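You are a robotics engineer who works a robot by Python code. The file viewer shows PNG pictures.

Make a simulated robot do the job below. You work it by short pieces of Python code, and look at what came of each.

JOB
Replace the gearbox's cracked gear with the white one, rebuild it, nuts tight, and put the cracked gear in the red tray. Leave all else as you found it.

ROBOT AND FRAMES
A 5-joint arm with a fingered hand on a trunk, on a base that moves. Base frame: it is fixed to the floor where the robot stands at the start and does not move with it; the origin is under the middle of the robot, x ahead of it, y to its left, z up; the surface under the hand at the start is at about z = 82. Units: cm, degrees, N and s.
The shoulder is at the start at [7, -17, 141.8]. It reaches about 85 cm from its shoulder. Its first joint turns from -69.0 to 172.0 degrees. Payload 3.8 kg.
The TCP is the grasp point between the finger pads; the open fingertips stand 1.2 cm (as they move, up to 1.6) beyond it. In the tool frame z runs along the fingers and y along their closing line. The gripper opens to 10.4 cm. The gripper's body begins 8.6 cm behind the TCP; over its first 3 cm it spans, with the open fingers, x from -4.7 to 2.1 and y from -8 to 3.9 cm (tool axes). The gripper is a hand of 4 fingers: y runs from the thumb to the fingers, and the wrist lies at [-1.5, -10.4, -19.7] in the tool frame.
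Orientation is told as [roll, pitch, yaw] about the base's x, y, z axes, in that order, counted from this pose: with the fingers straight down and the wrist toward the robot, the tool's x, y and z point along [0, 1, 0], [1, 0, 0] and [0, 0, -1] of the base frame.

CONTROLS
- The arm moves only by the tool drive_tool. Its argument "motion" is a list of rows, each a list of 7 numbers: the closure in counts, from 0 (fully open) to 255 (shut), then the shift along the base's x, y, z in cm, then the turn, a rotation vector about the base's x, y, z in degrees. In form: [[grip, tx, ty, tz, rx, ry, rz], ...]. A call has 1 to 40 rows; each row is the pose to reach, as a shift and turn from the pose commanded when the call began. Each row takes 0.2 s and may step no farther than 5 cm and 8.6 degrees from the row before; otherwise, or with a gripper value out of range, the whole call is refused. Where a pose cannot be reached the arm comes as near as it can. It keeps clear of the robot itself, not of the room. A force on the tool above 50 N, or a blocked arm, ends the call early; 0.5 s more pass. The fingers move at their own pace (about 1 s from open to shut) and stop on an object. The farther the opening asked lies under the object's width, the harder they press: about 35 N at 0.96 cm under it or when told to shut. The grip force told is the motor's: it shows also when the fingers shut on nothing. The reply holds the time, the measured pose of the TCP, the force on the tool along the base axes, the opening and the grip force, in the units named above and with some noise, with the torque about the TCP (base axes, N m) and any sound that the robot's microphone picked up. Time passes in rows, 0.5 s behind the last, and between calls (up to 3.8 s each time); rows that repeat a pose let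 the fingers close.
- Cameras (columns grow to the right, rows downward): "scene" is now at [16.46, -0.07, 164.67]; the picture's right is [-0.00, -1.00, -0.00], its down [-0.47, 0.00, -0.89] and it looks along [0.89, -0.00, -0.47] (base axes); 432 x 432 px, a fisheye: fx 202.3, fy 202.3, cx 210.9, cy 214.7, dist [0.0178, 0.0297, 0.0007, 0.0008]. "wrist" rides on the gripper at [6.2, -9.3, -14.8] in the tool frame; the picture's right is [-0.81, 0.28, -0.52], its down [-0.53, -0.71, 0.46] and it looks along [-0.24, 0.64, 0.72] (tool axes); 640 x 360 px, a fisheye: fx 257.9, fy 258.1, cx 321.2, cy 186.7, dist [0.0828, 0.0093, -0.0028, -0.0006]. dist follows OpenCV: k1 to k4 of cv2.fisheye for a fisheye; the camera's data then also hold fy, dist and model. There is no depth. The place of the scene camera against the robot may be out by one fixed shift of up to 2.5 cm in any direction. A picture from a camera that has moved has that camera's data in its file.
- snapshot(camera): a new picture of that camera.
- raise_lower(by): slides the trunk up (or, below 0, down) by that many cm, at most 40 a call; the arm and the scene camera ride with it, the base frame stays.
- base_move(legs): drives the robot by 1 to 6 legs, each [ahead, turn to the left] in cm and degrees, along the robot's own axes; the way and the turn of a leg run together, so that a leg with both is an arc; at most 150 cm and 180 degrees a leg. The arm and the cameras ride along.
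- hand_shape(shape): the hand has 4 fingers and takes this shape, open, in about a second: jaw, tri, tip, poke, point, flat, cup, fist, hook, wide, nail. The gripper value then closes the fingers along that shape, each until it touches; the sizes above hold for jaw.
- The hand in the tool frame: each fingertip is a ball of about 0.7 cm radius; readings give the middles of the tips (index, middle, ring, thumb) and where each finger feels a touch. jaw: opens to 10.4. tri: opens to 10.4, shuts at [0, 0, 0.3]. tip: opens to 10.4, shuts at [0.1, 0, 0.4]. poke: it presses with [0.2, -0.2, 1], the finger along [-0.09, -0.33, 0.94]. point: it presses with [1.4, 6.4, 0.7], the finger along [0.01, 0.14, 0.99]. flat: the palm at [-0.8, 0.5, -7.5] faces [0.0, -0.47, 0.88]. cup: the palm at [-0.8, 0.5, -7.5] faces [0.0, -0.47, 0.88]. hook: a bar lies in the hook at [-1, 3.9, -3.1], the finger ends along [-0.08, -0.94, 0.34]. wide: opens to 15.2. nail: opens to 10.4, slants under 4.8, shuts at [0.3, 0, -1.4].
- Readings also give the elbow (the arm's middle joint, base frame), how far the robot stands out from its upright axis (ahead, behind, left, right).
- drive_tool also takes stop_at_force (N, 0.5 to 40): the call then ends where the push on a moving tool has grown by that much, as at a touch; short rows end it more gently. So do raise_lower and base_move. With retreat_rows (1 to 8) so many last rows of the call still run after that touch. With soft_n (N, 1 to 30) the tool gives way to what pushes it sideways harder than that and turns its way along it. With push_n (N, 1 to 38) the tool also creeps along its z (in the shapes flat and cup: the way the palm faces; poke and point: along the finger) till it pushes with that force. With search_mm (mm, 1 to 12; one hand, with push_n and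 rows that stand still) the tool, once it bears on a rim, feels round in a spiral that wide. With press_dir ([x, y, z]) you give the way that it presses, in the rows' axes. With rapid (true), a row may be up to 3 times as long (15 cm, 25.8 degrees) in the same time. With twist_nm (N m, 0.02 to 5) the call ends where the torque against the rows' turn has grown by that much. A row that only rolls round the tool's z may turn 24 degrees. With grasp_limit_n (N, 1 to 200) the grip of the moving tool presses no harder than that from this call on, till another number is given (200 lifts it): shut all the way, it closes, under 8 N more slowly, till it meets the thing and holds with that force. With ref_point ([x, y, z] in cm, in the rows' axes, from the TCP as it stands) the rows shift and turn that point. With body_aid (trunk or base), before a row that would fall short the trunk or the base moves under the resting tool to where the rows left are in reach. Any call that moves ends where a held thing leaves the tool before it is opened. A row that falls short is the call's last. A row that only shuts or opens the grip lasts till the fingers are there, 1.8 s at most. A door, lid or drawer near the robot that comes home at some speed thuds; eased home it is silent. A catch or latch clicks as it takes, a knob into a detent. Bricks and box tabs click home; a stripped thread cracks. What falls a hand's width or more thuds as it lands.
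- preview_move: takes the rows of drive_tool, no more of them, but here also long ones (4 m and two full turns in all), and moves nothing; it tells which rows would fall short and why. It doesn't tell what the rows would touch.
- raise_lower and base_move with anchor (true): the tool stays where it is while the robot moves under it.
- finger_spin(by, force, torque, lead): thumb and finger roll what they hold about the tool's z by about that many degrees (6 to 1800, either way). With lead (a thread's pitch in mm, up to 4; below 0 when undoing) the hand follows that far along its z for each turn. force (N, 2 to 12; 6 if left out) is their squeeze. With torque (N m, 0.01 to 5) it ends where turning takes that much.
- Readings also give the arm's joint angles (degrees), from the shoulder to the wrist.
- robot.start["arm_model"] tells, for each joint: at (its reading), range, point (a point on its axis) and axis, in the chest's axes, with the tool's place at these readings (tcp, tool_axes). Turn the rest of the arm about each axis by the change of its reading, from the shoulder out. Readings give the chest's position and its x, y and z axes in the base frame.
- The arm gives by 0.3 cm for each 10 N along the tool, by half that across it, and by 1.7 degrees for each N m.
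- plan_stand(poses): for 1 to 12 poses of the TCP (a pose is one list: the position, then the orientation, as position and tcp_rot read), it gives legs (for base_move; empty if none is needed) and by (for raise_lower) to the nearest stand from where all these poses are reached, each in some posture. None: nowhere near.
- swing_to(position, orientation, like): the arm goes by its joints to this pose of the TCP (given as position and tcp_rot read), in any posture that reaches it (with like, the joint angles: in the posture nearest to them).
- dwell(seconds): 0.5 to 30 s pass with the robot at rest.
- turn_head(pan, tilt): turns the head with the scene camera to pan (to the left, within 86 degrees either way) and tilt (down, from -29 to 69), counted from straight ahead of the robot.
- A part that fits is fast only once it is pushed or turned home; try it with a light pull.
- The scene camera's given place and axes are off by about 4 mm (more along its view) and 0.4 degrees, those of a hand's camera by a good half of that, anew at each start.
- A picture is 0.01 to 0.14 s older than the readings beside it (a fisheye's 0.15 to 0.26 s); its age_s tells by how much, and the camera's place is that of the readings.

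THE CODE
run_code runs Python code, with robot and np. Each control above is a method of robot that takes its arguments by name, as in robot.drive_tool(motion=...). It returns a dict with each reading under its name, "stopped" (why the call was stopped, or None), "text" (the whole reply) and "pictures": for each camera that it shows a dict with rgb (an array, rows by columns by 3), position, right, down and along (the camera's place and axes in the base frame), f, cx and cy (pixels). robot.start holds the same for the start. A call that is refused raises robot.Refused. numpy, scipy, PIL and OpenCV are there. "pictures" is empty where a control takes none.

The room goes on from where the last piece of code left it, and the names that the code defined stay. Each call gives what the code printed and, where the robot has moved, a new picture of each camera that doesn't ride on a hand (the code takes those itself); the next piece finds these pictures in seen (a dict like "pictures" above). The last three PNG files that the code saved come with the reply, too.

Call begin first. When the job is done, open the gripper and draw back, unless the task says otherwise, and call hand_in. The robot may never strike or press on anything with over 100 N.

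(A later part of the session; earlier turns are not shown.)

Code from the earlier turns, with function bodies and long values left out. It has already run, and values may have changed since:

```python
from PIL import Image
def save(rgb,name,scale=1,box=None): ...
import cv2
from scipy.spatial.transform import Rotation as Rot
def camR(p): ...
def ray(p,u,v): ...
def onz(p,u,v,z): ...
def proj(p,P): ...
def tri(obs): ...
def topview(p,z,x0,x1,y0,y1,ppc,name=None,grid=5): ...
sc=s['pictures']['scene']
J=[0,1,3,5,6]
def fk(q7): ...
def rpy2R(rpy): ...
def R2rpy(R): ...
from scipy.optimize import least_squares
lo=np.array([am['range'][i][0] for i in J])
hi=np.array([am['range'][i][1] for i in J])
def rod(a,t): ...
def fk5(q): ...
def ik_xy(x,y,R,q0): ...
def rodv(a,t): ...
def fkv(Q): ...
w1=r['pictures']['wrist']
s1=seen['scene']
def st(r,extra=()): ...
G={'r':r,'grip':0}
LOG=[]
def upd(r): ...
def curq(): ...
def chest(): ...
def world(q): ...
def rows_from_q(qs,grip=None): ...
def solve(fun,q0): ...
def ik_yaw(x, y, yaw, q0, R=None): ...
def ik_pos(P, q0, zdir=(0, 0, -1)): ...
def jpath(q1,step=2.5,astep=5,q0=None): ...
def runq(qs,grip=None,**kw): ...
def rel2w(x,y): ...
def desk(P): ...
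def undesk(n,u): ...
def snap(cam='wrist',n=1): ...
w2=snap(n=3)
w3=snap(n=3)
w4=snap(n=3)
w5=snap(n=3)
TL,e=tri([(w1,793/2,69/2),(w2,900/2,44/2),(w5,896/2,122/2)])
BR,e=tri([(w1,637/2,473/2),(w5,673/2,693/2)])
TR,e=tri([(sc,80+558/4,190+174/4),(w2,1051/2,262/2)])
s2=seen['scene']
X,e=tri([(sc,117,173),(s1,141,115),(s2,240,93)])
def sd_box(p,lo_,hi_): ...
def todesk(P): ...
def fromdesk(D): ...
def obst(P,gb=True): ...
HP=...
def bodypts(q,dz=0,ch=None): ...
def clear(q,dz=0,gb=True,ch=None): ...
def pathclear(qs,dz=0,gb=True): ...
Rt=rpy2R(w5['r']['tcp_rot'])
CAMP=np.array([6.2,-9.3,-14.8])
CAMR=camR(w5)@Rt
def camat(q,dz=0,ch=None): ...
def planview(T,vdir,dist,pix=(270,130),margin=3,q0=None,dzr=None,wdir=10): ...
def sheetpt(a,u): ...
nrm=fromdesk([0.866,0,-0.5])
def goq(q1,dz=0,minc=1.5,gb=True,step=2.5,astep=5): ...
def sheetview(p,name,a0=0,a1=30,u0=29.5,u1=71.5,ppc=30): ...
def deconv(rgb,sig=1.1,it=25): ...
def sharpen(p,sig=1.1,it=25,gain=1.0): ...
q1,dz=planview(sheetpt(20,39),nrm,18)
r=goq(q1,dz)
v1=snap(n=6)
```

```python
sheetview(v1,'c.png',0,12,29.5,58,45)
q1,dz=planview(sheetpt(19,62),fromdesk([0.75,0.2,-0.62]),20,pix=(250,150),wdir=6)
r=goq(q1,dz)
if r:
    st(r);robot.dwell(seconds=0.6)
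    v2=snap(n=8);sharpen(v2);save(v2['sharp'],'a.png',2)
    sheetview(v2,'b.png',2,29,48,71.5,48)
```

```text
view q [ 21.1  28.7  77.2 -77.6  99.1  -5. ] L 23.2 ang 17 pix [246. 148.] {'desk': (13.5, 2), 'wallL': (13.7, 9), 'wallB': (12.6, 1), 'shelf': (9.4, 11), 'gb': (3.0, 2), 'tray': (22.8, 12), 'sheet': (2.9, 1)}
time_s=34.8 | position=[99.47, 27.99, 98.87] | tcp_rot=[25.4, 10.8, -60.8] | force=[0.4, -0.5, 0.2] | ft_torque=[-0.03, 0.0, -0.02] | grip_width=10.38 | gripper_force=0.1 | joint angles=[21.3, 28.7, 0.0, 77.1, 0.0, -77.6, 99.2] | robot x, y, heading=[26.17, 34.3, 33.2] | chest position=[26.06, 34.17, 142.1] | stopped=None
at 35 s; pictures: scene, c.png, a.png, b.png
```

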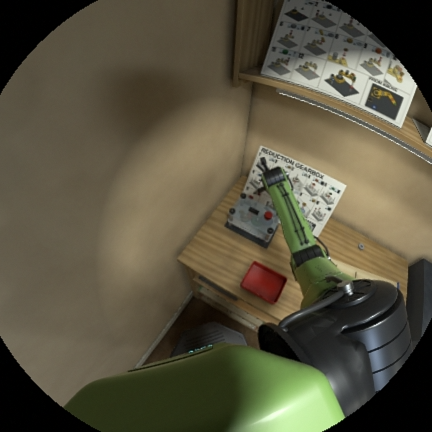

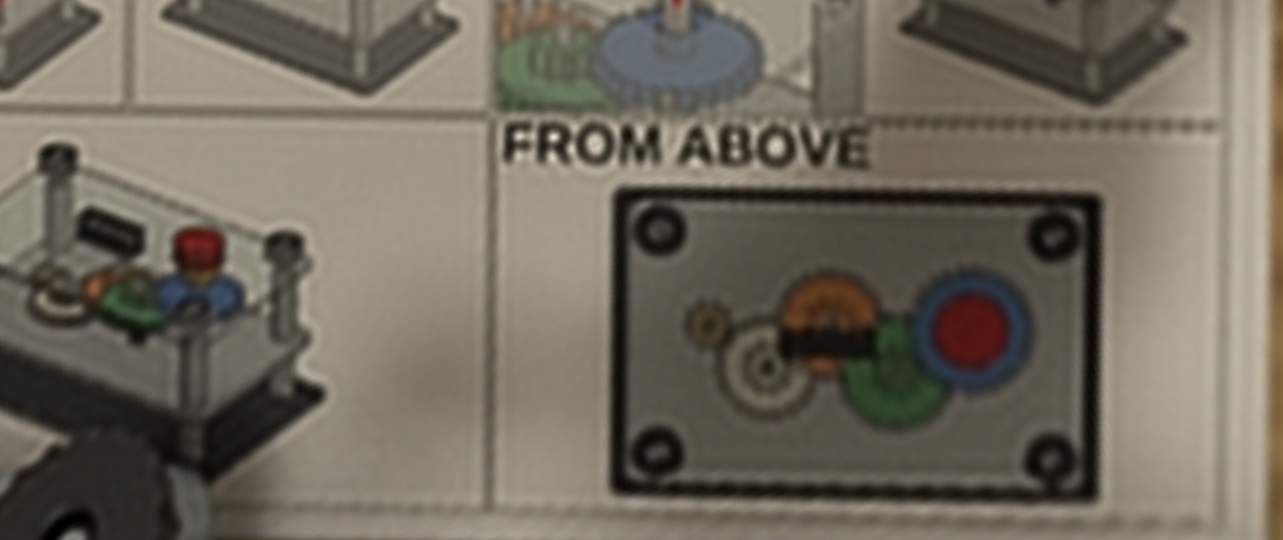

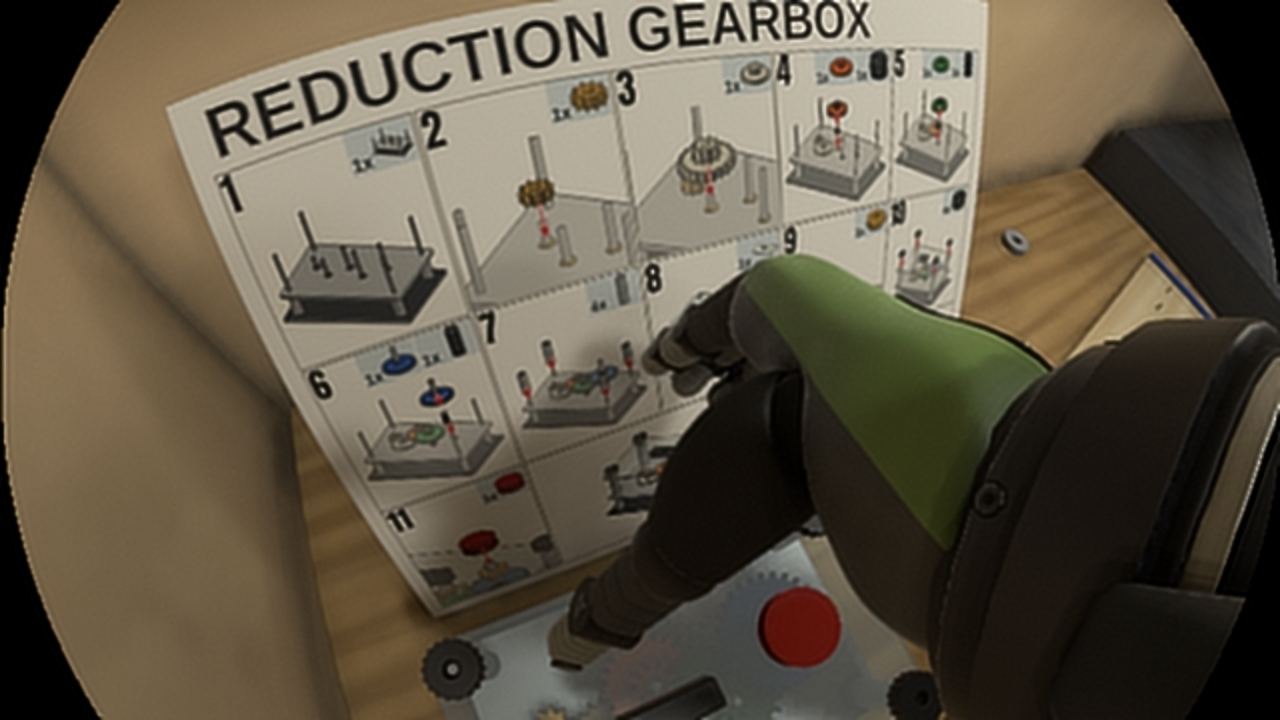

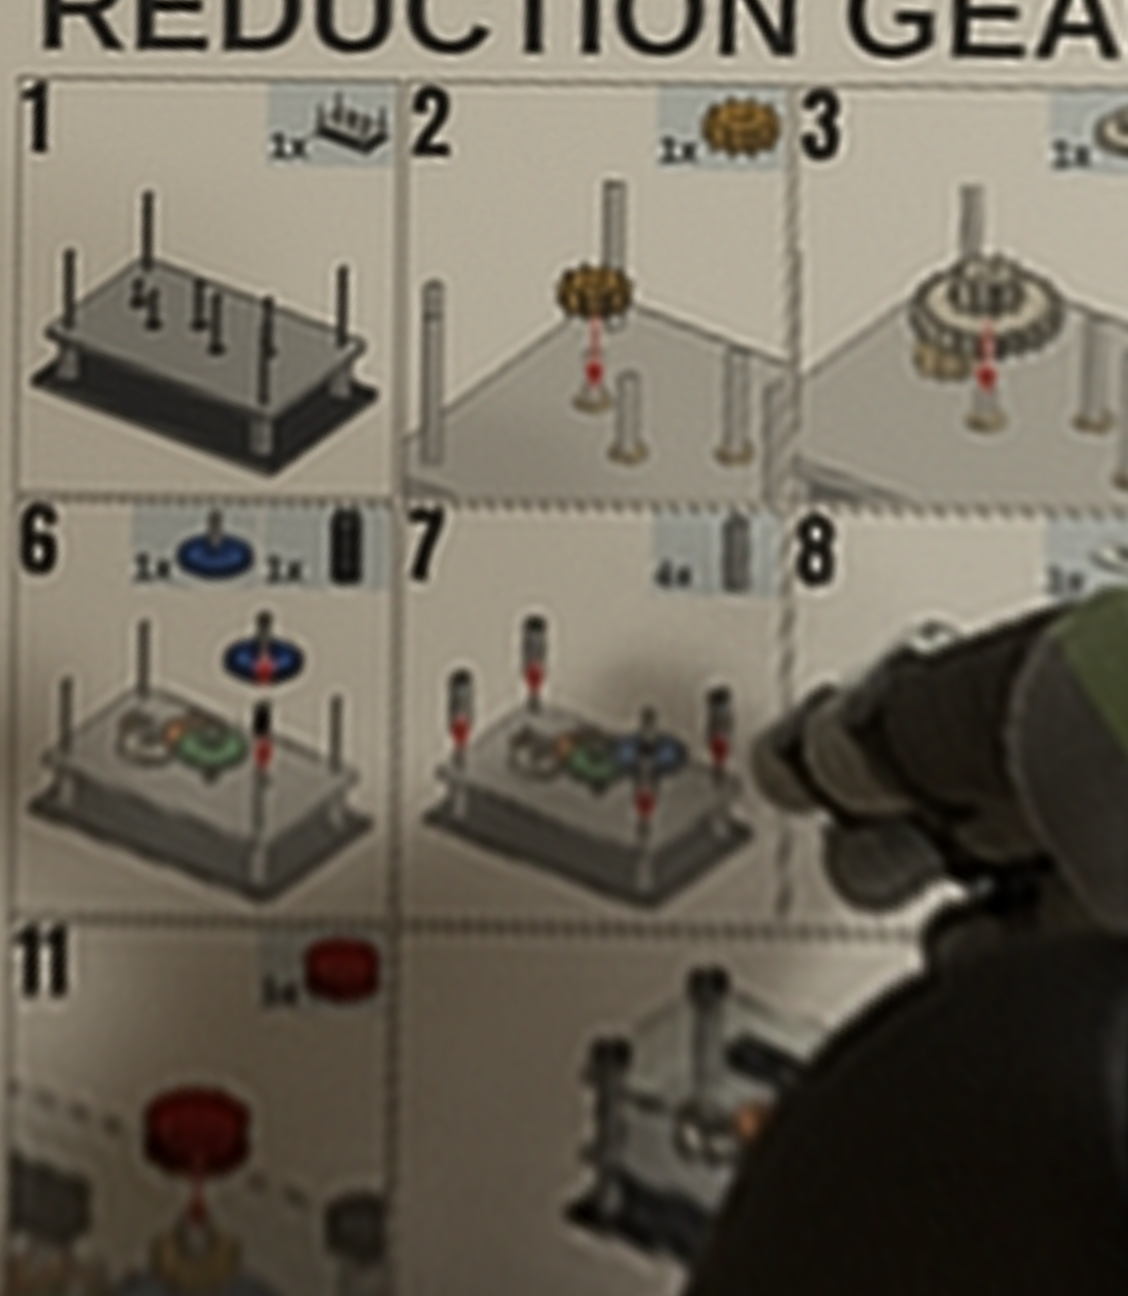

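```python
def look(T,vdir,dist,pix=(230,190),n=8,wdir=8,margin=3,q0=None,**kw):
    q1,dz=planview(np.array(T,float),vdir,dist,pix=pix,wdir=wdir,margin=margin,q0=q0)
    r=goq(q1,dz,**kw)
    if r is None: return None
    upd(robot.dwell(seconds=0.8))
    return sharpen(snap(n=n))
def deskview(p,z,n0,n1,u0,u1,ppc,name=None,grid=1,key='sharp',gain=1.0):
    N_,U_=np.meshgrid(np.arange(n1,n0,-1/ppc),np.arange(u1,u0,-1/ppc),indexing='ij')
    uv=proj(p,fromdesk(np.stack([N_,U_,np.full_like(N_,z)],-1))).astype(np.float32)
    im=cv2.remap(p.get(key,p['rgb']),uv[...,0],uv[...,1],cv2.INTER_CUBIC)
    im=np.ascontiguousarray(np.clip(im*gain,0,255).astype(np.uint8))
    if grid:
        for x in np.arange(np.ceil(n0/grid)*grid,n1,grid):
            r_=int(round((n1-x)*ppc)); cv2.line(im,(0,r_),(8,r_),(0,255,255),1); cv2.putText(im,'%g'%x,(10,r_+4),0,0.4,(0,255,255),1)
            for y in np.arange(np.ceil(u0/grid)*grid,u1,grid):
                im[min(r_,im.shape[0]-1),min(int(round((u1-y)*ppc)),im.shape[1]-1)]=(0,255,255)
        for y in np.arange(np.ceil(u0/grid)*grid,u1,grid):
            c=int(round((u1-y)*ppc)); cv2.line(im,(c,0),(c,8),(0,255,255),1); cv2.putText(im,'%g'%y,(c-8,20),0,0.4,(0,255,255),1)
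    if name: Image.fromarray(im).save(name)
    return im
g1=look(fromdesk([76,61,89]),fromdesk([0.35,0,-1]),20)
if g1:
    st(G['r']);save(g1['sharp'],'a.png',2);deskview(g1,88.5,68,84,48,72,50,'b.png',gain=1.4)
```

```text
view q [ 15.3  30.  106.1 -90.2   1.5  -7.9] L 25.3 ang 14 pix [213. 193.] {'desk': (15.9, 1), 'wallL': (15.4, 4), 'wallB': (18.7, 2), 'shelf': (14.3, 11), 'gb': (2.9, 1), 'tray': (14.2, 12), 'sheet': (9.7, 2)}
time_s=42.2 | position=[91.6, 27.91, 99.61] | tcp_rot=[-28.1, 2.6, 22.1] | force=[0.7, 0.1, 0.1] | ft_torque=[0.01, 0.02, 0.0] | grip_width=10.38 | gripper_force=0.0 | joint angles=[14.9, 30.0, 0.0, 106.2, 0.0, -89.9, 1.5] | robot x, y, heading=[26.17, 34.3, 33.2] | chest position=[26.1, 34.13, 134.39] | stopped=None
at 42 s; pictures: scene, a.png, b.png
```

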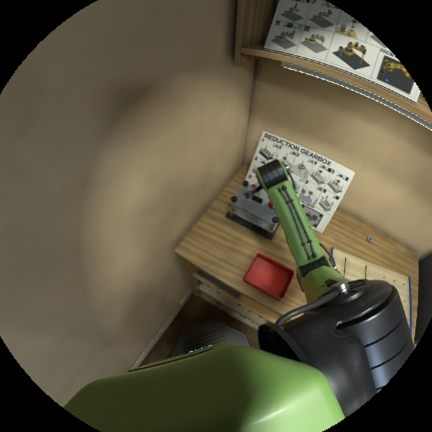

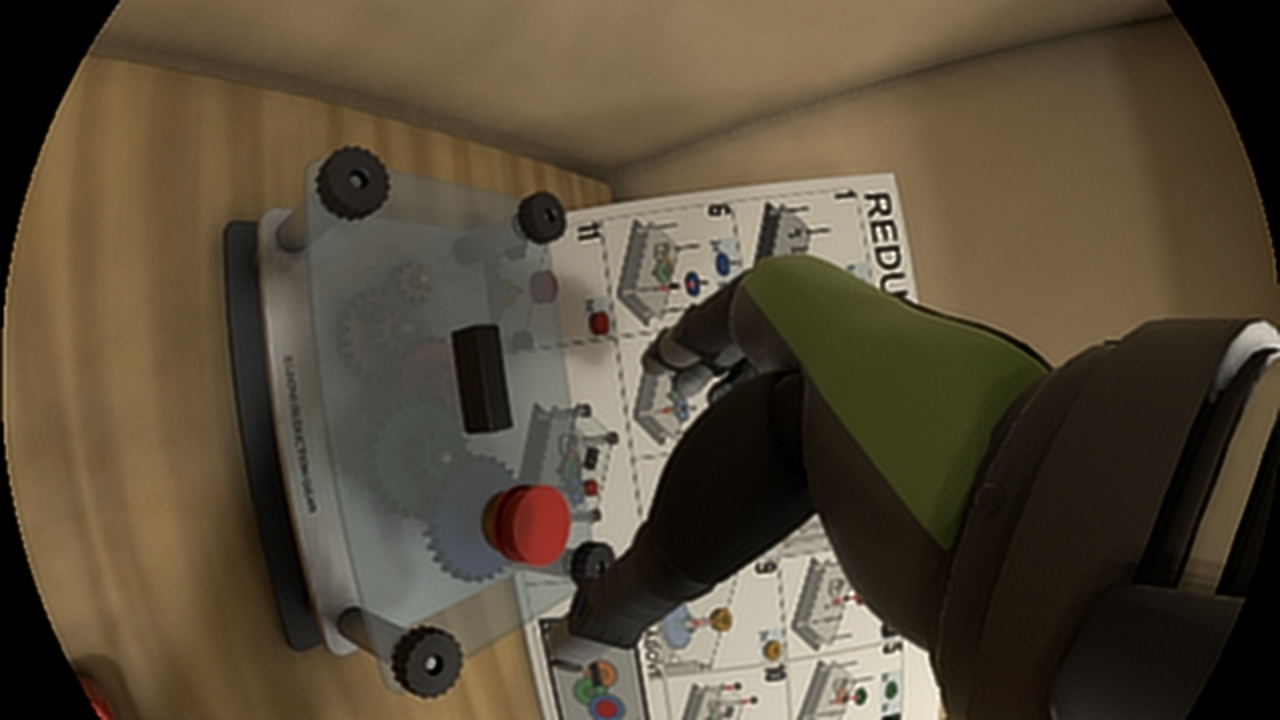

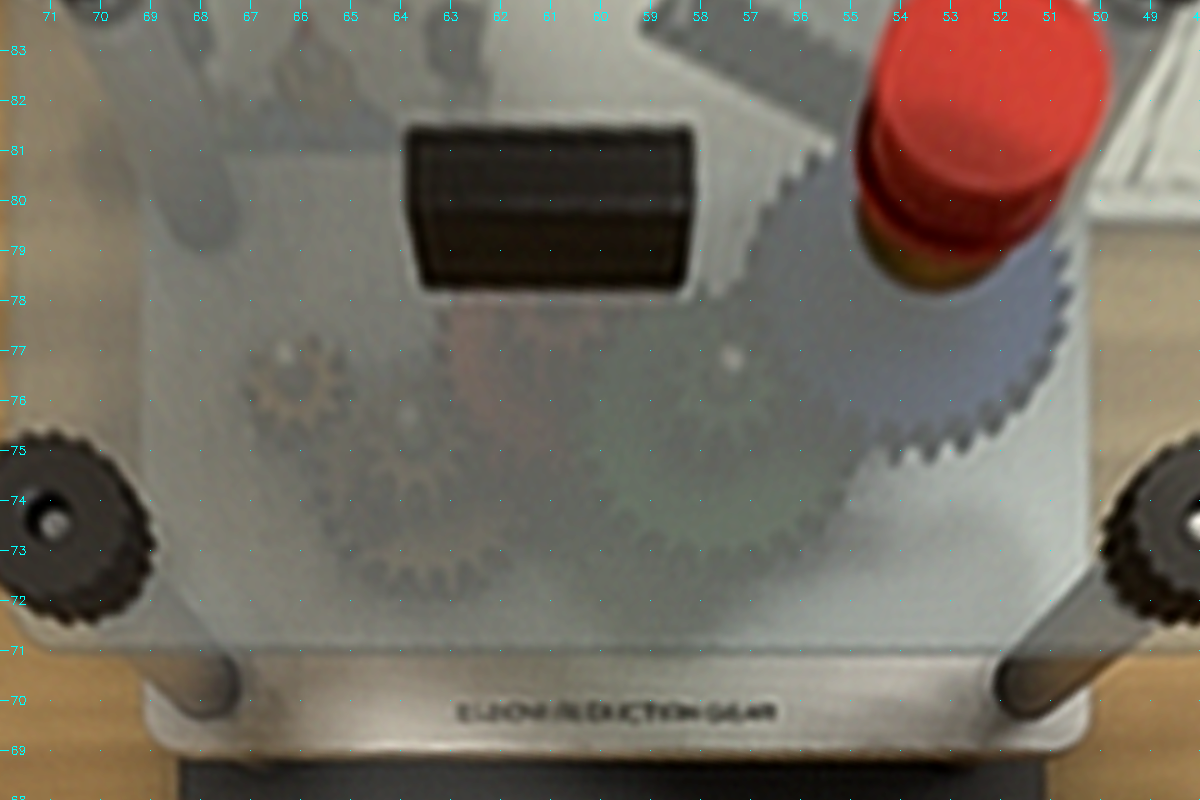

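```python
g2=look(fromdesk([76,60,90]),fromdesk([1,0.1,-0.45]),20,pix=(230,150))
if g2: st(G['r']);save(g2['sharp'],'a.png',2)
g3=look(fromdesk([76,58,92]),fromdesk([0.3,0.7,-0.6]),18,pix=(230,150))
if g3: st(G['r']);save(g3['sharp'],'b.png',2)
```

```text
view q [ 13.4  43.5 132.5 -89.2 -23.8 -18.7] L 21.8 ang 16 pix [221. 150.] {'desk': (3.4, 12), 'wallL': (15.7, 4), 'wallB': (21.9, 2), 'shelf': (23.4, 8), 'gb': (3.0, 1), 'tray': (3.0, 12), 'sheet': (12.7, 1)}
time_s=48.1 | position=[90.87, 26.91, 99.17] | tcp_rot=[-61.5, -2.7, 49.4] | force=[0.3, 0.4, 0.6] | ft_torque=[0.04, -0.01, -0.04] | grip_width=10.38 | gripper_force=0.1 | joint angles=[13.3, 43.7, 0.0, 132.4, 0.0, -88.9, -23.8] | robot x, y, heading=[26.17, 34.3, 33.2] | chest position=[26.22, 34.05, 115.51] | stopped=None
view q [-24.7  93.3 111.6 -12.   14.    7.2] L 19.0 ang 6 pix [225. 148.] {'desk': (16.0, 1), 'wallL': (14.1, 2), 'wallB': (19.0, 0), 'shelf': (13.6, 13), 'gb': (3.0, 1), 'tray': (15.6, 9), 'sheet': (9.8, 0)}
time_s=53.8 | position=[95.04, 28.45, 100.0] | tcp_rot=[-61.4, 3.5, 94.1] | force=[0.5, 0.1, 0.7] | ft_torque=[0.04, 0.01, -0.01] | grip_width=10.38 | gripper_force=0.0 | joint angles=[-24.6, 93.4, 0.0, 111.9, 0.0, -12.4, 14.4] | robot x, y, heading=[26.17, 34.3, 33.2] | chest position=[26.13, 34.06, 122.68] | stopped=None
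at 54 s; pictures: scene, a.png, b.png
```

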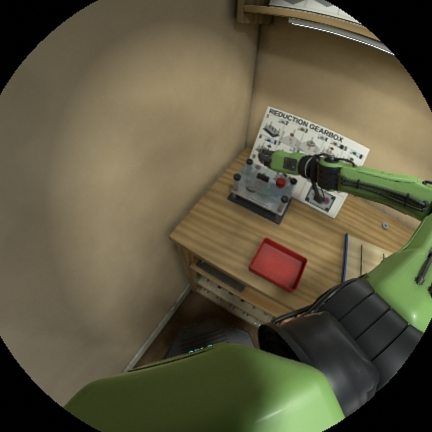

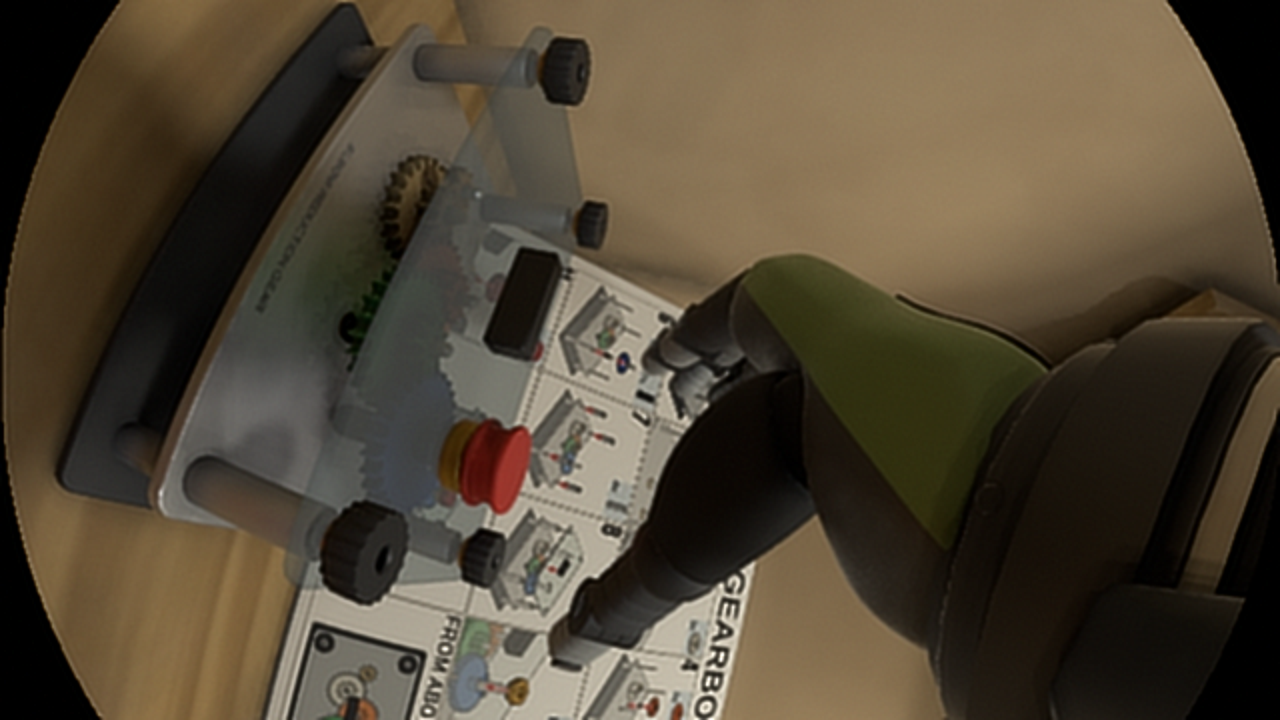

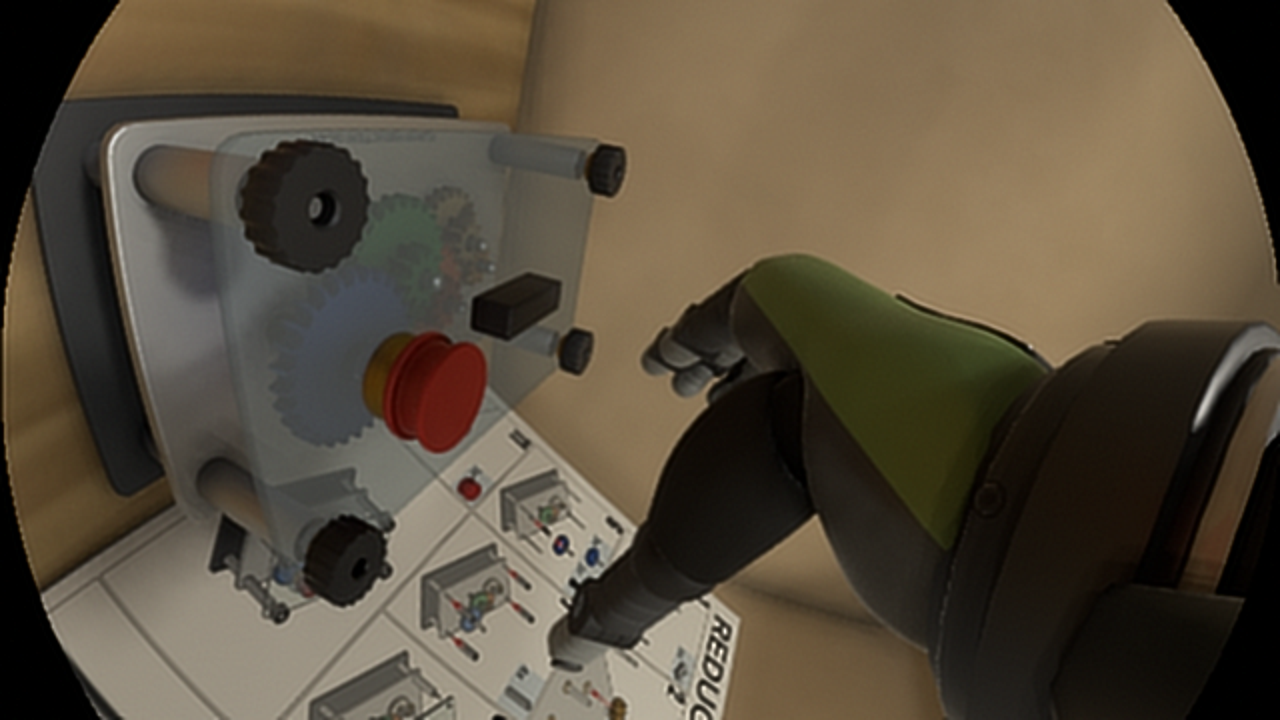

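```python
views=dict(v1=v1,v2=v2,g1=g1,g2=g2,g3=g3,w5=w5,w2=w2,w3=w3)
for k,p in views.items():
    Rt=rpy2R(p['r']['tcp_rot']);print(k,((p['position']-np.array(p['r']['position']))@Rt).round(2),(camR(p)@Rt)[2].round(4))
# hand mask (same in all pictures)
hm=np.zeros((360,640),np.uint8)
cv2.fillPoly(hm,[(np.array([[635,370],[655,320],[740,255],[800,240],[920,290],[1060,345],[1150,305],[1280,300],[1280,720],[915,720],[900,640],[810,530],[660,640],[590,690],[535,670],[560,590],[630,520],[670,420]])/2).astype(np.int32)],1)
yy,xx=np.mgrid[:360,:640];hm[np.hypot(xx-321,yy-186)>310]=1
ppc=20
A_,U_=np.meshgrid(np.arange(30,0,-1/ppc),np.arange(71.5,29.5,-1/ppc),indexing='ij')
SP=fromdesk(np.stack([84.9+0.5*A_,U_,82+0.866*A_],-1))
rect={}
for k,p in views.items():
    uv=proj(p,SP).astype(np.float32)
    g=cv2.remap(cv2.cvtColor(p['rgb'],cv2.COLOR_RGB2GRAY).astype(np.float32),uv[...,0],uv[...,1],cv2.INTER_CUBIC)
    m=cv2.remap(hm,uv[...,0],uv[...,1],cv2.INTER_NEAREST,borderValue=1)
    g=np.log(g.clip(0)+10);g=cv2.GaussianBlur(g,(0,0),2.5)-cv2.GaussianBlur(g,(0,0),10)
    rect[k]=(g,m)
tracks=[];h=30;sr=14
for ref in ('v1','v2'):
    g,m=rect[ref]
    for i in range(50,560,45):
        for j in range(50,800,45):
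            if m[i-h:i+h+1,j-h:j+h+1].any() or g[i-h:i+h+1,j-h:j+h+1].std()<0.04: continue
            if (ref=='v1')!=(j>400): continue
            T=g[i-h:i+h+1,j-h:j+h+1];obs=[(ref,*proj(views[ref],SP[i,j]))]
            for k,(g_,m_) in rect.items():
                if k==ref or m_[i-h-5:i+h+6,j-h-5:j+h+6].any(): continue
                c=cv2.matchTemplate(g_[i-h-sr:i+h+sr+1,j-h-sr:j+h+sr+1],T,cv2.TM_CCOEFF_NORMED)
                a,b=np.unravel_index(c.argmax(),c.shape)
                if c[a,b]<0.85 or min(a,b)<1 or max(a,b)>2*sr-1: continue
                Hh=np.array([[c[a+1,b]+c[a-1,b]-2*c[a,b],(c[a+1,b+1]+c[a-1,b-1]-c[a+1,b-1]-c[a-1,b+1])/4],[0,c[a,b+1]+c[a,b-1]-2*c[a,b]]]);Hh[1,0]=Hh[0,1]
                if np.linalg.eigvalsh(-Hh).min()<0.004: continue
                d=-np.linalg.solve(Hh,[(c[a+1,b]-c[a-1,b])/2,(c[a,b+1]-c[a,b-1])/2])
                aa=30-(i+a-sr+d[0])/ppc;uu=71.5-(j+b-sr+d[1])/ppc
                obs.append((k,*proj(views[k],sheetpt(aa,uu))))
            if len(obs)>=2: tracks.append((SP[i,j],obs))
from collections import Counter
print(len(tracks),Counter(o[0] for t_,ob in tracks for o in ob))
def corr(p,x):
    q=dict(p);M=camR(p);q['position']=np.array(p['position'])+M.T@x[:3];M2=Rot.from_rotvec(np.radians(x[3:6])).as_matrix()@M
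    q['right'],q['down'],q['along']=M2;return q
OB={k:(np.array([i for i,(t_,ob) in enumerate(tracks) for o in ob if o[0]==k],int),np.array([o[1:] for t_,ob in tracks for o in ob if o[0]==k])) for k in views}
RAYS={k:np.array([camR(views[k])@ray(views[k],*uv) for uv in OB[k][1]]) for k in views if len(OB[k][0])}
def resid(x):
    # plane params x[6:9]; points = mean of the intersections
    n_=fromdesk([0.866,0,-0.5])+x[7]*fromdesk([0,1,0])*0.01+x[8]*0.01*fromdesk([0.5,0,0.866]);n_/=np.linalg.norm(n_);p0=sheetpt(15,50)+x[6]*n_
    S_=np.zeros((len(tracks),3));W=np.zeros(len(tracks));cs={}
    for k in RAYS:
        c=cs[k]=corr(views[k],x);d=RAYS[k]@camR(c);L=((p0-c['position'])@n_)/(d@n_);X=c['position']+d*L[:,None]
        w_=(abs(d@n_)/L)**2;S_[OB[k][0]]+=X*w_[:,None];W[OB[k][0]]+=w_
    S_/=W[:,None]
    return np.concatenate([(proj(cs[k],S_[OB[k][0]])-OB[k][1]).ravel() for k in RAYS]+[x[:6]*0.5])
print('before',np.abs(resid(np.zeros(9))).mean())
rr=least_squares(resid,np.zeros(9),loss='soft_l1',f_scale=0.2)
print(rr.x.round(3),np.abs(rr.fun).mean(),np.median(np.abs(rr.fun)),np.sqrt(np.diag(np.linalg.inv(rr.jac.T@rr.jac)))*0.2)
CAL=rr.x[:6]
```

```text
v1 [  6.42  -9.28 -14.78] [-0.243   0.6431  0.7262]
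v2 [  6.21  -9.26 -14.79] [-0.2435  0.6441  0.7251]
g1 [  6.18  -9.38 -14.97] [-0.2449  0.6451  0.7238]
g2 [  6.23  -9.31 -14.82] [-0.243   0.6465  0.7233]
g3 [  6.21  -9.25 -14.8 ] [-0.2405  0.6462  0.7243]
w5 [  6.26  -9.27 -14.81] [-0.244   0.6454  0.7238]
w2 [  6.23  -9.41 -14.82] [-0.2421  0.6456  0.7243]
w3 [  6.1   -9.32 -14.89] [-0.2427  0.6446  0.725 ]
109 Counter({'v2': 78, 'v1': 72, 'w2': 57, 'w3': 42, 'w5': 35, 'g2': 9, 'g1': 6, 'g3': 3})
before 0.6636115608620337
[ 0.41  -0.321 -0.11   0.084 -0.01   0.32  -0.462 -0.168  0.49 ] 0.41880662555076126 0.20704120092635492 [0.02682659 0.02065494 0.01673098 0.03444586 0.03397985 0.02121264
 0.02404468 0.06361871 0.11019169]
at 54 s; pictures: none, as the robot has not moved
```

```python
i=0
for k in RAYS:
    n=len(OB[k][0])*2;e=rr.fun[i:i+n].reshape(-1,2);i+=n;print(k,len(e),np.median(e,0).round(2),np.median(abs(e-np.median(e,0)),0).round(2),abs(e).max().round(1))
for i in range(4):
    r=upd(robot.dwell(seconds=0.5));p=robot.snapshot(camera='wrist')['pictures']['wrist']
    print(r['position'],r['tcp_rot'],r['joint angles'],r['chest position'],p['position'],p['along'],p['age_s'])
print(g3['position'],g3['along'])
```

```text
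v1 72 [ 0.02 -0.22] [0.11 0.18] 1.4
v2 78 [-0.02 -0.09] [0.09 0.08] 0.8
g1 6 [-0.12 -0.06] [0.06 0.07] 1.8
g2 9 [ 0.67 -0.56] [0.07 0.04] 0.9
g3 3 [ 0.69 -0.66] [0.02 0.02] 0.7
w5 35 [-0.08  0.13] [0.09 0.11] 0.7
w2 57 [ 0.72 -0.2 ] [0.15 0.1 ] 1.4
w3 42 [-1.96  0.68] [0.12 0.21] 2.3
[95.04, 28.45, 100.0] [-61.4, 3.5, 94.1] [-24.6, 93.4, 0.0, 111.9, 0.0, -12.4, 14.4] [26.12, 34.06, 122.68] [ 79.77  18.2  102.19] [ 0.7037  0.6887 -0.1746] 0.183
[95.04, 28.45, 100.0] [-61.4, 3.5, 94.1] [-24.6, 93.4, 0.0, 111.9, 0.0, -12.4, 14.4] [26.12, 34.06, 122.68] [ 79.77  18.2  102.19] [ 0.7037  0.6887 -0.1745] 0.194
[95.04, 28.45, 100.0] [-61.4, 3.5, 94.1] [-24.6, 93.4, 0.0, 111.9, 0.0, -12.4, 14.4] [26.12, 34.06, 122.68] [ 79.77  18.2  102.19] [ 0.7037  0.6888 -0.1746] 0.206
[95.04, 28.45, 100.0] [-61.4, 3.5, 94.1] [-24.6, 93.4, 0.0, 111.9, 0.0, -12.4, 14.4] [26.12, 34.06, 122.68] [ 79.77  18.2  102.19] [ 0.7036  0.6888 -0.1746] 0.184
[ 79.77  18.2  102.19] [ 0.7036  0.6888 -0.1748]
at 56 s; pictures: scene
```

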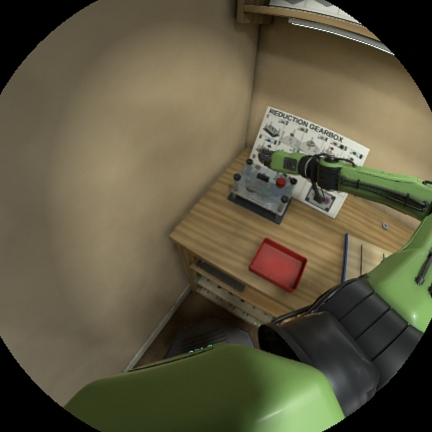

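```python
more={}
specs=[(sheetpt(14,42),[0.6,0.6,-0.55],24,(230,130)),(sheetpt(15,45),[0.6,0.6,-0.5],36,(150,200)),(sheetpt(16,45),[0.866,0.1,-0.5],26,(380,70)),(sheetpt(14,42),[0.9,0.1,-0.4],30,(120,200)),(sheetpt(14,42),[0.6,-0.2,-0.8],25,(200,200))]
for i,(T,vd,L,pix) in enumerate(specs):
    p=look(T,fromdesk(vd),L,pix=pix,n=4,margin=4)
    if p: more['m%d'%i]=p;print(G['r']['position'],G['r']['tcp_rot'])
ims_=[p['rgb'] for p in more.values()]
while len(ims_)<6: ims_.append(np.zeros_like(ims_[0]))
Image.fromarray(np.vstack([np.hstack(ims_[i:i+2]) for i in (0,2,4)])).save('a.png')
```

```text
view q [-21.   65.5  77.    2.3 -26.4  21.2] L 24.0 ang 2 pix [230. 131.] {'desk': (20.6, 1), 'wallL': (32.1, 5), 'wallB': (8.6, 0), 'shelf': (9.2, 14), 'gb': (9.7, 4), 'tray': (25.9, 9), 'sheet': (4.0, 1)}
NO CLEAR PATH {'desk': (20.6, 1), 'wallL': (15.1, 2), 'wallB': (8.6, 0), 'shelf': (1.3, 10), 'gb': (9.7, 4), 'tray': (25.9, 9), 'sheet': (4.0, 1)} {'desk': (-0.7, 1), 'wallL': (15.1, 2), 'wallB': (8.6, 0), 'shelf': (14.1, 13), 'gb': (-2.9, 6), 'tray': (13.2, 11), 'sheet': (-5.6, 0)}
view q [ -52.7   66.9   95.     0.3 -122.2   25.6] L 35.5 ang 1 pix [149. 201.] {'desk': (11.5, 2), 'wallL': (39.6, 0), 'wallB': (29.7, 9), 'shelf': (16.5, 9), 'gb': (10.1, 2), 'tray': (9.6, 5), 'sheet': (17.4, 1)}
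NO CLEAR PATH {'desk': (11.5, 2), 'wallL': (14.7, 2), 'wallB': (18.1, 0), 'shelf': (1.6, 3), 'gb': (5.3, 2), 'tray': (9.6, 5), 'sheet': (16.8, 1)} {'desk': (-14.1, 2), 'wallL': (14.7, 2), 'wallB': (18.1, 0), 'shelf': (14.2, 13), 'gb': (-7.3, 4), 'tray': (1.8, 8), 'sheet': (5.8, 0)}
view q [  1.9  48.3  88.6 -87.6 -10.9  18.4] L 26.3 ang 1 pix [380.  70.] {'desk': (15.3, 1), 'wallL': (30.0, 11), 'wallB': (11.9, 2), 'shelf': (9.8, 11), 'gb': (9.7, 6), 'tray': (21.5, 9), 'sheet': (4.0, 2)}
NO CLEAR PATH {'desk': (15.3, 1), 'wallL': (15.1, 2), 'wallB': (5.3, 2), 'shelf': (1.5, 8), 'gb': (9.7, 6), 'tray': (21.5, 9), 'sheet': (3.0, 1)} {'desk': (-3.1, 1), 'wallL': (15.1, 2), 'wallB': (5.3, 2), 'shelf': (14.1, 13), 'gb': (0.4, 11), 'tray': (6.6, 9), 'sheet': (-6.2, 1)}
view q [-25.6  88.8 130.6 -55.8 -31.2   2.6] L 30.0 ang 3 pix [120. 200.] {'desk': (17.0, 4), 'wallL': (19.3, 2), 'wallB': (23.0, 0), 'shelf': (14.6, 12), 'gb': (4.0, 4), 'tray': (17.1, 6), 'sheet': (14.2, 1)}
[91.54, 24.12, 104.93] [-89.2, 43.9, 78.5]
view q [ -4.8  53.5  91.6 -80.1  74.8  17.6] L 25.3 ang 2 pix [199. 200.] {'desk': (18.1, 0), 'wallL': (28.8, 9), 'wallB': (10.1, 1), 'shelf': (8.5, 11), 'gb': (11.8, 0), 'tray': (23.7, 0), 'sheet': (4.0, 1)}
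[92.96, 5.0, 102.47] [-10.5, -15.5, -35.4]
at 71 s; pictures: scene, a.png
```

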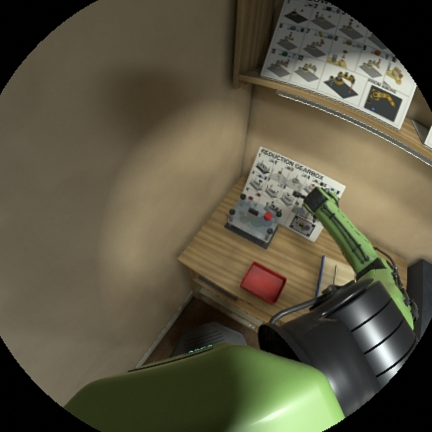

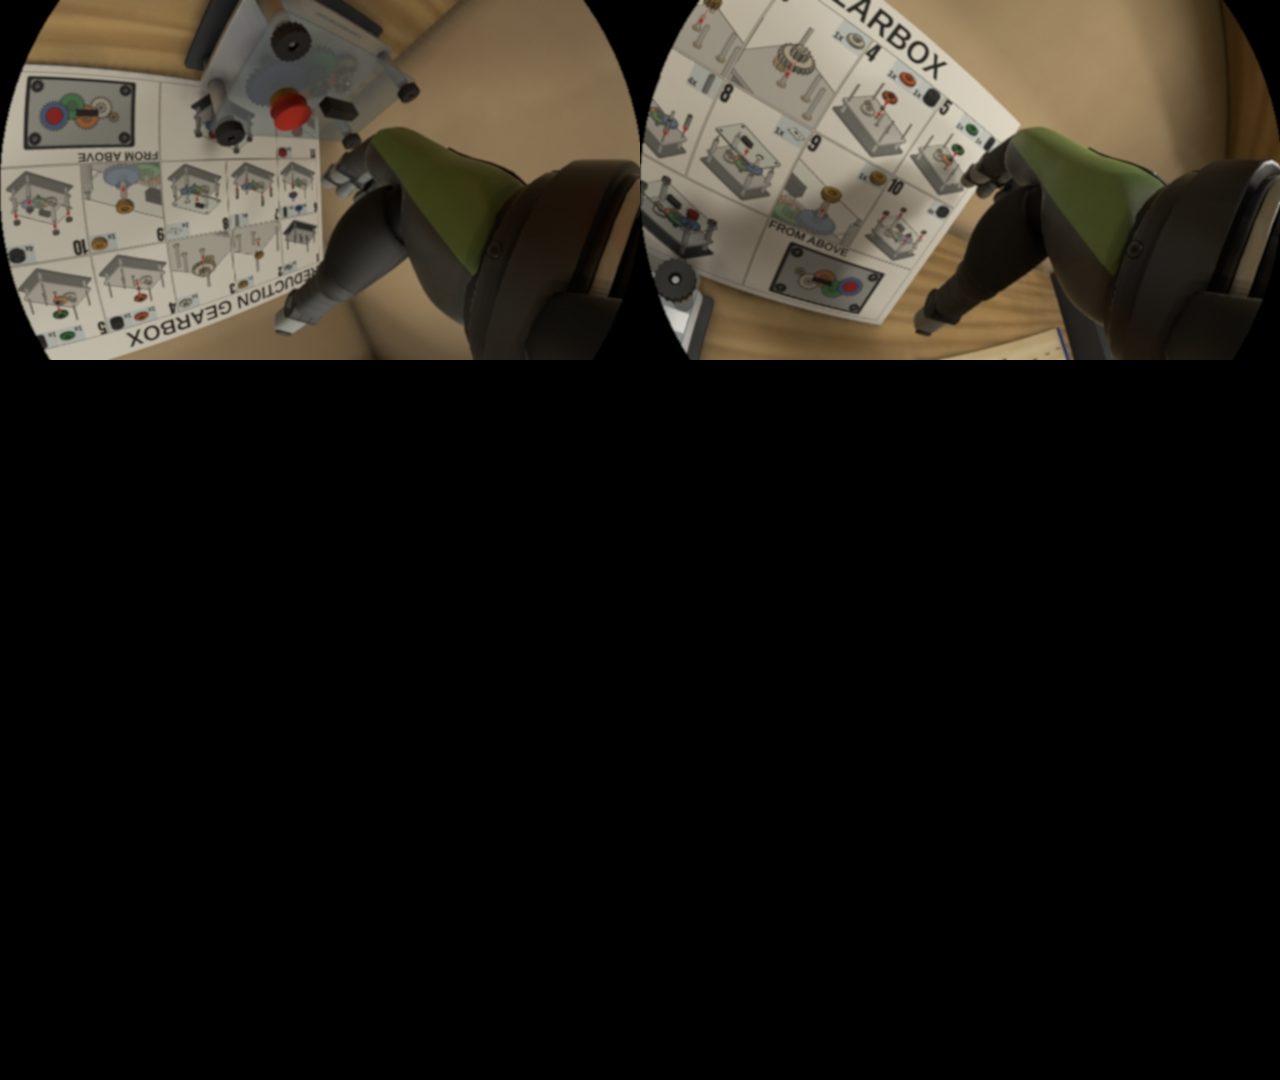

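```python
for i in (2,0,1):
    T,vd,L,pix=specs[i]
    p=look(T,fromdesk(vd),L,pix=pix,n=4,margin=4)
    if p: more['m%d'%i]=p;print(G['r']['position'],G['r']['tcp_rot'])
views=dict(v1=v1,v2=v2,g1=g1,g2=g2,g3=g3,**more)
def build():
    global tracks,OB,RAYS
    rect={}
    for k,p in views.items():
        uv=proj(p,SP).astype(np.float32)
        g=cv2.remap(cv2.cvtColor(p['rgb'],cv2.COLOR_RGB2GRAY).astype(np.float32),uv[...,0],uv[...,1],cv2.INTER_CUBIC)
        m=cv2.remap(hm,uv[...,0],uv[...,1],cv2.INTER_NEAREST,borderValue=1)
        g=np.log(g.clip(0)+10);g=cv2.GaussianBlur(g,(0,0),2.5)-cv2.GaussianBlur(g,(0,0),10)
        rect[k]=(g,m)
    tracks=[];h=30;sr=14
    for ref in ('v1','v2'):
        g,m=rect[ref]
        for i in range(50,556,35):
            for j in range(50,796,35):
                if m[i-h:i+h+1,j-h:j+h+1].any() or g[i-h:i+h+1,j-h:j+h+1].std()<0.04: continue
                if (ref=='v1')!=(j>400): continue
                T=g[i-h:i+h+1,j-h:j+h+1];obs=[(ref,*proj(views[ref],SP[i,j]))]
                for k,(g_,m_) in rect.items():
                    if k==ref or m_[i-h-5:i+h+6,j-h-5:j+h+6].any(): continue
                    c=cv2.matchTemplate(g_[i-h-sr:i+h+sr+1,j-h-sr:j+h+sr+1],T,cv2.TM_CCOEFF_NORMED)
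                    a,b=np.unravel_index(c.argmax(),c.shape)
                    if c[a,b]<0.88 or min(a,b)<1 or max(a,b)>2*sr-1: continue
                    Hh=np.array([[c[a+1,b]+c[a-1,b]-2*c[a,b],(c[a+1,b+1]+c[a-1,b-1]-c[a+1,b-1]-c[a-1,b+1])/4],[0,c[a,b+1]+c[a,b-1]-2*c[a,b]]]);Hh[1,0]=Hh[0,1]
                    if np.linalg.eigvalsh(-Hh).min()<0.004: continue
                    d=-np.linalg.solve(Hh,[(c[a+1,b]-c[a-1,b])/2,(c[a,b+1]-c[a,b-1])/2])
                    aa=30-(i+a-sr+d[0])/ppc;uu=71.5-(j+b-sr+d[1])/ppc
                    obs.append((k,*proj(views[k],sheetpt(aa,uu))))
                if len(obs)>=2: tracks.append((SP[i,j],obs))
    OB={k:(np.array([i for i,(t_,ob) in enumerate(tracks) for o in ob if o[0]==k],int),np.array([o[1:] for t_,ob in tracks for o in ob if o[0]==k])) for k in views}
    RAYS={k:np.array([camR(views[k])@ray(views[k],*uv) for uv in OB[k][1]]) for k in views if len(OB[k][0])}
build()
print('before',np.abs(resid(np.zeros(9))).mean())
rr=least_squares(resid,np.zeros(9),loss='soft_l1',f_scale=0.2)
print(rr.x.round(3),np.abs(rr.fun).mean(),np.median(np.abs(rr.fun)),np.sqrt(np.diag(np.linalg.inv(rr.jac.T@rr.jac)))*0.2)
CAL=rr.x[:6]
i=0
for k in RAYS:
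    n=len(OB[k][0])*2;e=rr.fun[i:i+n].reshape(-1,2);i+=n;print(k,len(e),np.median(e,0).round(2),np.median(abs(e-np.median(e,0)),0).round(2),abs(e).max().round(1))
for k,p in views.items():
    Rt=rpy2R(p['r']['tcp_rot']);print(k,((p['position']-np.array(p['r']['position']))@Rt).round(2),(camR(p)@Rt)[2].round(4))
```

```text
view q [  2.1  42.2  76.5 -75.2  -1.7   5.5] L 26.3 ang 2 pix [380.  69.] {'desk': (13.8, 1), 'wallL': (31.4, 11), 'wallB': (12.9, 5), 'shelf': (9.5, 11), 'gb': (9.5, 6), 'tray': (21.6, 9), 'sheet': (4.0, 2)}
[88.86, 3.7, 99.6] [-47.6, 24.4, 9.2]
view q [-20.4  64.5  77.3   1.1 -28.1  -4. ] L 24.0 ang 2 pix [230. 130.] {'desk': (20.5, 1), 'wallL': (31.9, 5), 'wallB': (8.7, 0), 'shelf': (9.4, 14), 'gb': (9.5, 4), 'tray': (25.7, 9), 'sheet': (4.0, 1)}
NO CLEAR PATH {'desk': (10.2, 1), 'wallL': (31.9, 5), 'wallB': (5.9, 2), 'shelf': (9.4, 14), 'gb': (7.4, 6), 'tray': (17.9, 9), 'sheet': (-1.3, 2)} {'desk': (14.1, 1), 'wallL': (31.9, 5), 'wallB': (5.9, 2), 'shelf': (5.8, 11), 'gb': (9.9, 6), 'tray': (21.5, 9), 'sheet': (0.7, 2)}
view q [ -52.5   66.1   95.4   -1.2 -124.3   -0. ] L 35.6 ang 2 pix [150. 201.] {'desk': (11.1, 2), 'wallL': (39.5, 0), 'wallB': (30.1, 9), 'shelf': (16.7, 9), 'gb': (10.3, 2), 'tray': (9.4, 5), 'sheet': (17.2, 1)}
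[79.1, 11.82, 100.11] [14.4, 76.0, -122.6]
before 1.670778825206159
[ 0.3   -0.328 -0.088  0.112 -0.232  0.389 -0.519 -1.422 -2.187] 0.485885882413494 0.4066840837120438 [0.01326227 0.0134462  0.0091583  0.02764135 0.02623582 0.01032802
 0.01890912 0.10432026 0.11878   ]
v1 142 [0.81 0.31] [0.18 0.1 ] 1.3
v2 80 [ 0.43 -0.06] [0.26 0.18] 1.0
g1 7 [-0.39 -0.05] [0.16 0.03] 1.1
g2 11 [1.65 0.68] [0.22 0.12] 2.3
g3 2 [0.76 0.28] [0.05 0.08] 0.8
m3 75 [0.12 0.11] [0.1  0.09] 0.5
m4 140 [-0.98 -0.51] [0.14 0.11] 1.3
m2 65 [-0.62  0.09] [0.19 0.05] 1.1
m1 5 [ 0.37 -1.09] [0.03 0.07] 1.2
v1 [  6.42  -9.28 -14.78] [-0.243   0.6431  0.7262]
v2 [  6.21  -9.26 -14.79] [-0.2435  0.6441  0.7251]
g1 [  6.18  -9.38 -14.97] [-0.2449  0.6451  0.7238]
g2 [  6.23  -9.31 -14.82] [-0.243   0.6465  0.7233]
g3 [  6.21  -9.25 -14.8 ] [-0.2405  0.6462  0.7243]
m3 [  6.2   -9.37 -14.81] [-0.2426  0.6467  0.7231]
m4 [  6.11  -9.17 -14.89] [-0.2448  0.6444  0.7244]
m2 [  6.06  -9.33 -14.82] [-0.2438  0.6443  0.725 ]
m1 [  6.21  -9.29 -14.89] [-0.2439  0.644   0.725 ]
at 85 s; pictures: scene
```

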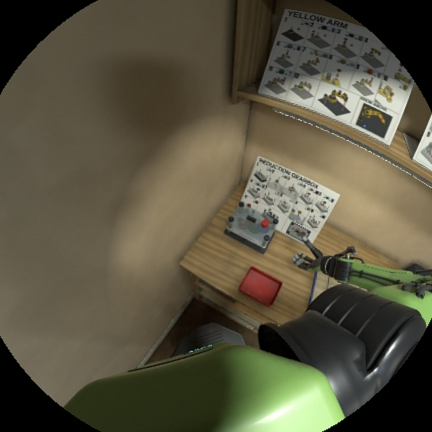

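```python
raw=dict(views)
def findlog(p):
    for L_ in LOG[::-1]:
        if L_['position']==p['r']['position']: return L_
CAMP=np.mean([(p['position']-np.array(p['r']['position']))@rpy2R(p['r']['tcp_rot']) for p in raw.values()],0)
CAMR=Rot.from_matrix([camR(p)@rpy2R(p['r']['tcp_rot']) for p in raw.values()]).mean().as_matrix()
print(CAMP,CAMR)
def fromtool(p,pos,R):
    q=dict(p);q['position']=pos+R@CAMP;q['right'],q['down'],q['along']=CAMR@R.T;return q
for mode in ('cam','tcp','fk'):
    views={}
    for k,p in raw.items():
        if mode=='cam': views[k]=p
        elif mode=='tcp': views[k]=fromtool(p,np.array(p['r']['position']),rpy2R(p['r']['tcp_rot']))
        else:
            L_=findlog(p);A=np.array(L_['chest axes']).T;pp,R,_=fk5(np.array(L_['joint angles'])[J])
            views[k]=fromtool(p,np.array(L_['chest position'])+A@pp,A@R)
            print('   ',k,(views[k]['position']-p['position']).round(2),(np.array(L_['chest position'])+A@pp-p['r']['position']).round(2))
    rr=least_squares(resid,np.zeros(9),loss='soft_l1',f_scale=0.2)
    print(mode,rr.x.round(3),np.abs(rr.fun).mean())
    i=0
    for k in RAYS:
        n=len(OB[k][0])*2;e=rr.fun[i:i+n].reshape(-1,2);i+=n;print(k,np.median(e,0).round(2),end=' ')
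    print()
views=raw
```

```text
[  6.20301555  -9.29364068 -14.84110591] [[-0.81051487  0.27508107 -0.51710352]
 [-0.53278021 -0.71302834  0.45578047]
 [-0.24333289  0.64491937  0.72447782]]
cam [ 0.3   -0.328 -0.088  0.112 -0.232  0.389 -0.519 -1.422 -2.187] 0.485885882413494
v1 [0.81 0.31] v2 [ 0.43 -0.06] g1 [-0.39 -0.05] g2 [1.65 0.68] g3 [0.76 0.28] m3 [0.12 0.11] m4 [-0.98 -0.51] m2 [-0.62  0.09] m1 [ 0.37 -1.09] 
tcp [ 0.11  -0.195  0.08  -0.12  -0.242  0.037 -0.095 -2.037  0.076] 0.5254538969144658
v1 [-1.08  0.49] v2 [ 0.08 -0.09] g1 [-0.41 -0.31] g2 [ 0.73 -0.03] g3 [-0.28 -0.52] m3 [-0.13 -0.2 ] m4 [ 1.05 -0.42] m2 [0.26 0.22] m1 [0.78 0.44] 
    v1 [-0.08 -0.13  0.  ] [ 0.04  0.03 -0.07]
    v2 [-0.12  0.05  0.09] [-0.04  0.04  0.05]
    g1 [-0.02  0.05 -0.1 ] [-0.11  0.05  0.02]
    g2 [ 0.11 -0.1   0.13] [ 0.11 -0.08  0.11]
    g3 [-0.05 -0.09  0.11] [-0.04 -0.01  0.05]
    m3 [-0.1   0.12  0.15] [-0.09  0.08  0.17]
    m4 [0.09 0.08 0.01] [ 0.11 -0.06  0.12]
    m2 [-0.01 -0.03  0.03] [ 0.   -0.16  0.13]
    m1 [-0.1  -0.04 -0.05] [-0.13 -0.09 -0.04]
fk [ 0.314 -0.389 -0.01   0.055  0.038  0.297 -0.108 -1.522  1.02 ] 0.2599710962441342
v1 [-0.14 -0.3 ] v2 [-0.26  0.01] g1 [0.07 0.09] g2 [-0.26 -0.78] g3 [ 0.19 -0.92] m3 [-0.14 -0.07] m4 [0.23 0.45] m2 [ 0.33 -0.07] m1 [0.34 0.81]
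at 85 s; pictures: none, as the robot has not moved
```

```python
def fused(p,L_):
    A=np.array(L_['chest axes']).T;pp,R,_=fk5(np.array(L_['joint angles'])[J])
    P1,R1=np.array(L_['position']),rpy2R(L_['tcp_rot'])
    P2,R2=np.array(L_['chest position'])+A@pp,A@R
    R3=camR(p).T@CAMR;P3=p['position']-R3@CAMP
    Rm=Rot.from_matrix([R1,R2,R3]).mean().as_matrix()
    Pm=(P1+P2+(p['position']-Rm@CAMP))/3
    return Pm,Rm
views={k:fromtool(p,*fused(p,findlog(p))) for k,p in raw.items()}
rr=least_squares(resid,np.zeros(9),loss='soft_l1',f_scale=0.2)
print(rr.x.round(3),np.abs(rr.fun).mean())
base_views=dict(views);keys=list(RAYS)
def resid2(x):
    global views
    views={k:corr(base_views[k],x[9+6*i:15+6*i]) for i,k in enumerate(keys)}
    e=resid(x[:9])[:-6]/0.25
    return np.r_[e,x[:3]/0.25,x[3:6]/0.25,(x[9:].reshape(-1,6)/np.array([.05,.05,.05,.08,.08,.08])).ravel()]
r2=least_squares(resid2,np.r_[rr.x,np.zeros(6*len(keys))])
resid2(r2.x)
print(r2.x[:9].round(3),np.sqrt(np.diag(np.linalg.inv(r2.jac.T@r2.jac)))[:9].round(3),np.abs(r2.fun[:-60]).mean()*.25)
print(r2.x[9:].reshape(-1,6).round(2))
CAL=r2.x[:6]
V={k:corr(views[k],CAL) for k in keys}
print('true camera in tool frame',CAMP+CAMR.T@CAL[:3])
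for nm,(n,u) in dict(N1=(71,51),N2=(71,69),N3=(81,69),N4=(81,51)).items():
    row=[deskview(V[k],93.1,n-2,n+2,u-2,u+2,50,gain=2.2) for k in ('v2','g1','g2','g3','m3','m4')]
    G[nm]=np.hstack(row)
Image.fromarray(np.vstack([G[n] for n in ('N1','N2','N3','N4')])).save('a.png')
```

```text
[ 0.229 -0.31   0.002  0.021 -0.157  0.236 -0.212 -1.577 -0.171] 0.1458484707266131
[ 0.266 -0.372  0.043  0.102 -0.112  0.275 -0.181 -1.358 -0.018] [0.047 0.038 0.056 0.065 0.056 0.079 0.096 0.147 0.153] 0.04238017483410513
[[-0.02  0.   -0.01  0.04  0.04  0.02]
 [-0.   -0.01 -0.01  0.    0.01 -0.03]
 [-0.    0.01  0.01  0.01  0.    0.02]
 [ 0.03  0.    0.02 -0.01 -0.05  0.01]
 [-0.01 -0.01  0.01 -0.01 -0.   -0.01]
 [ 0.01 -0.02 -0.06 -0.    0.02  0.02]
 [-0.04 -0.    0.04 -0.03 -0.01 -0.02]
 [ 0.02  0.01  0.    0.01 -0.    0.  ]
 [ 0.01  0.01  0.    0.   -0.03  0.03]]
true camera in tool frame [  6.17582124  -8.92755418 -15.11729458]
at 85 s; pictures: a.png
```

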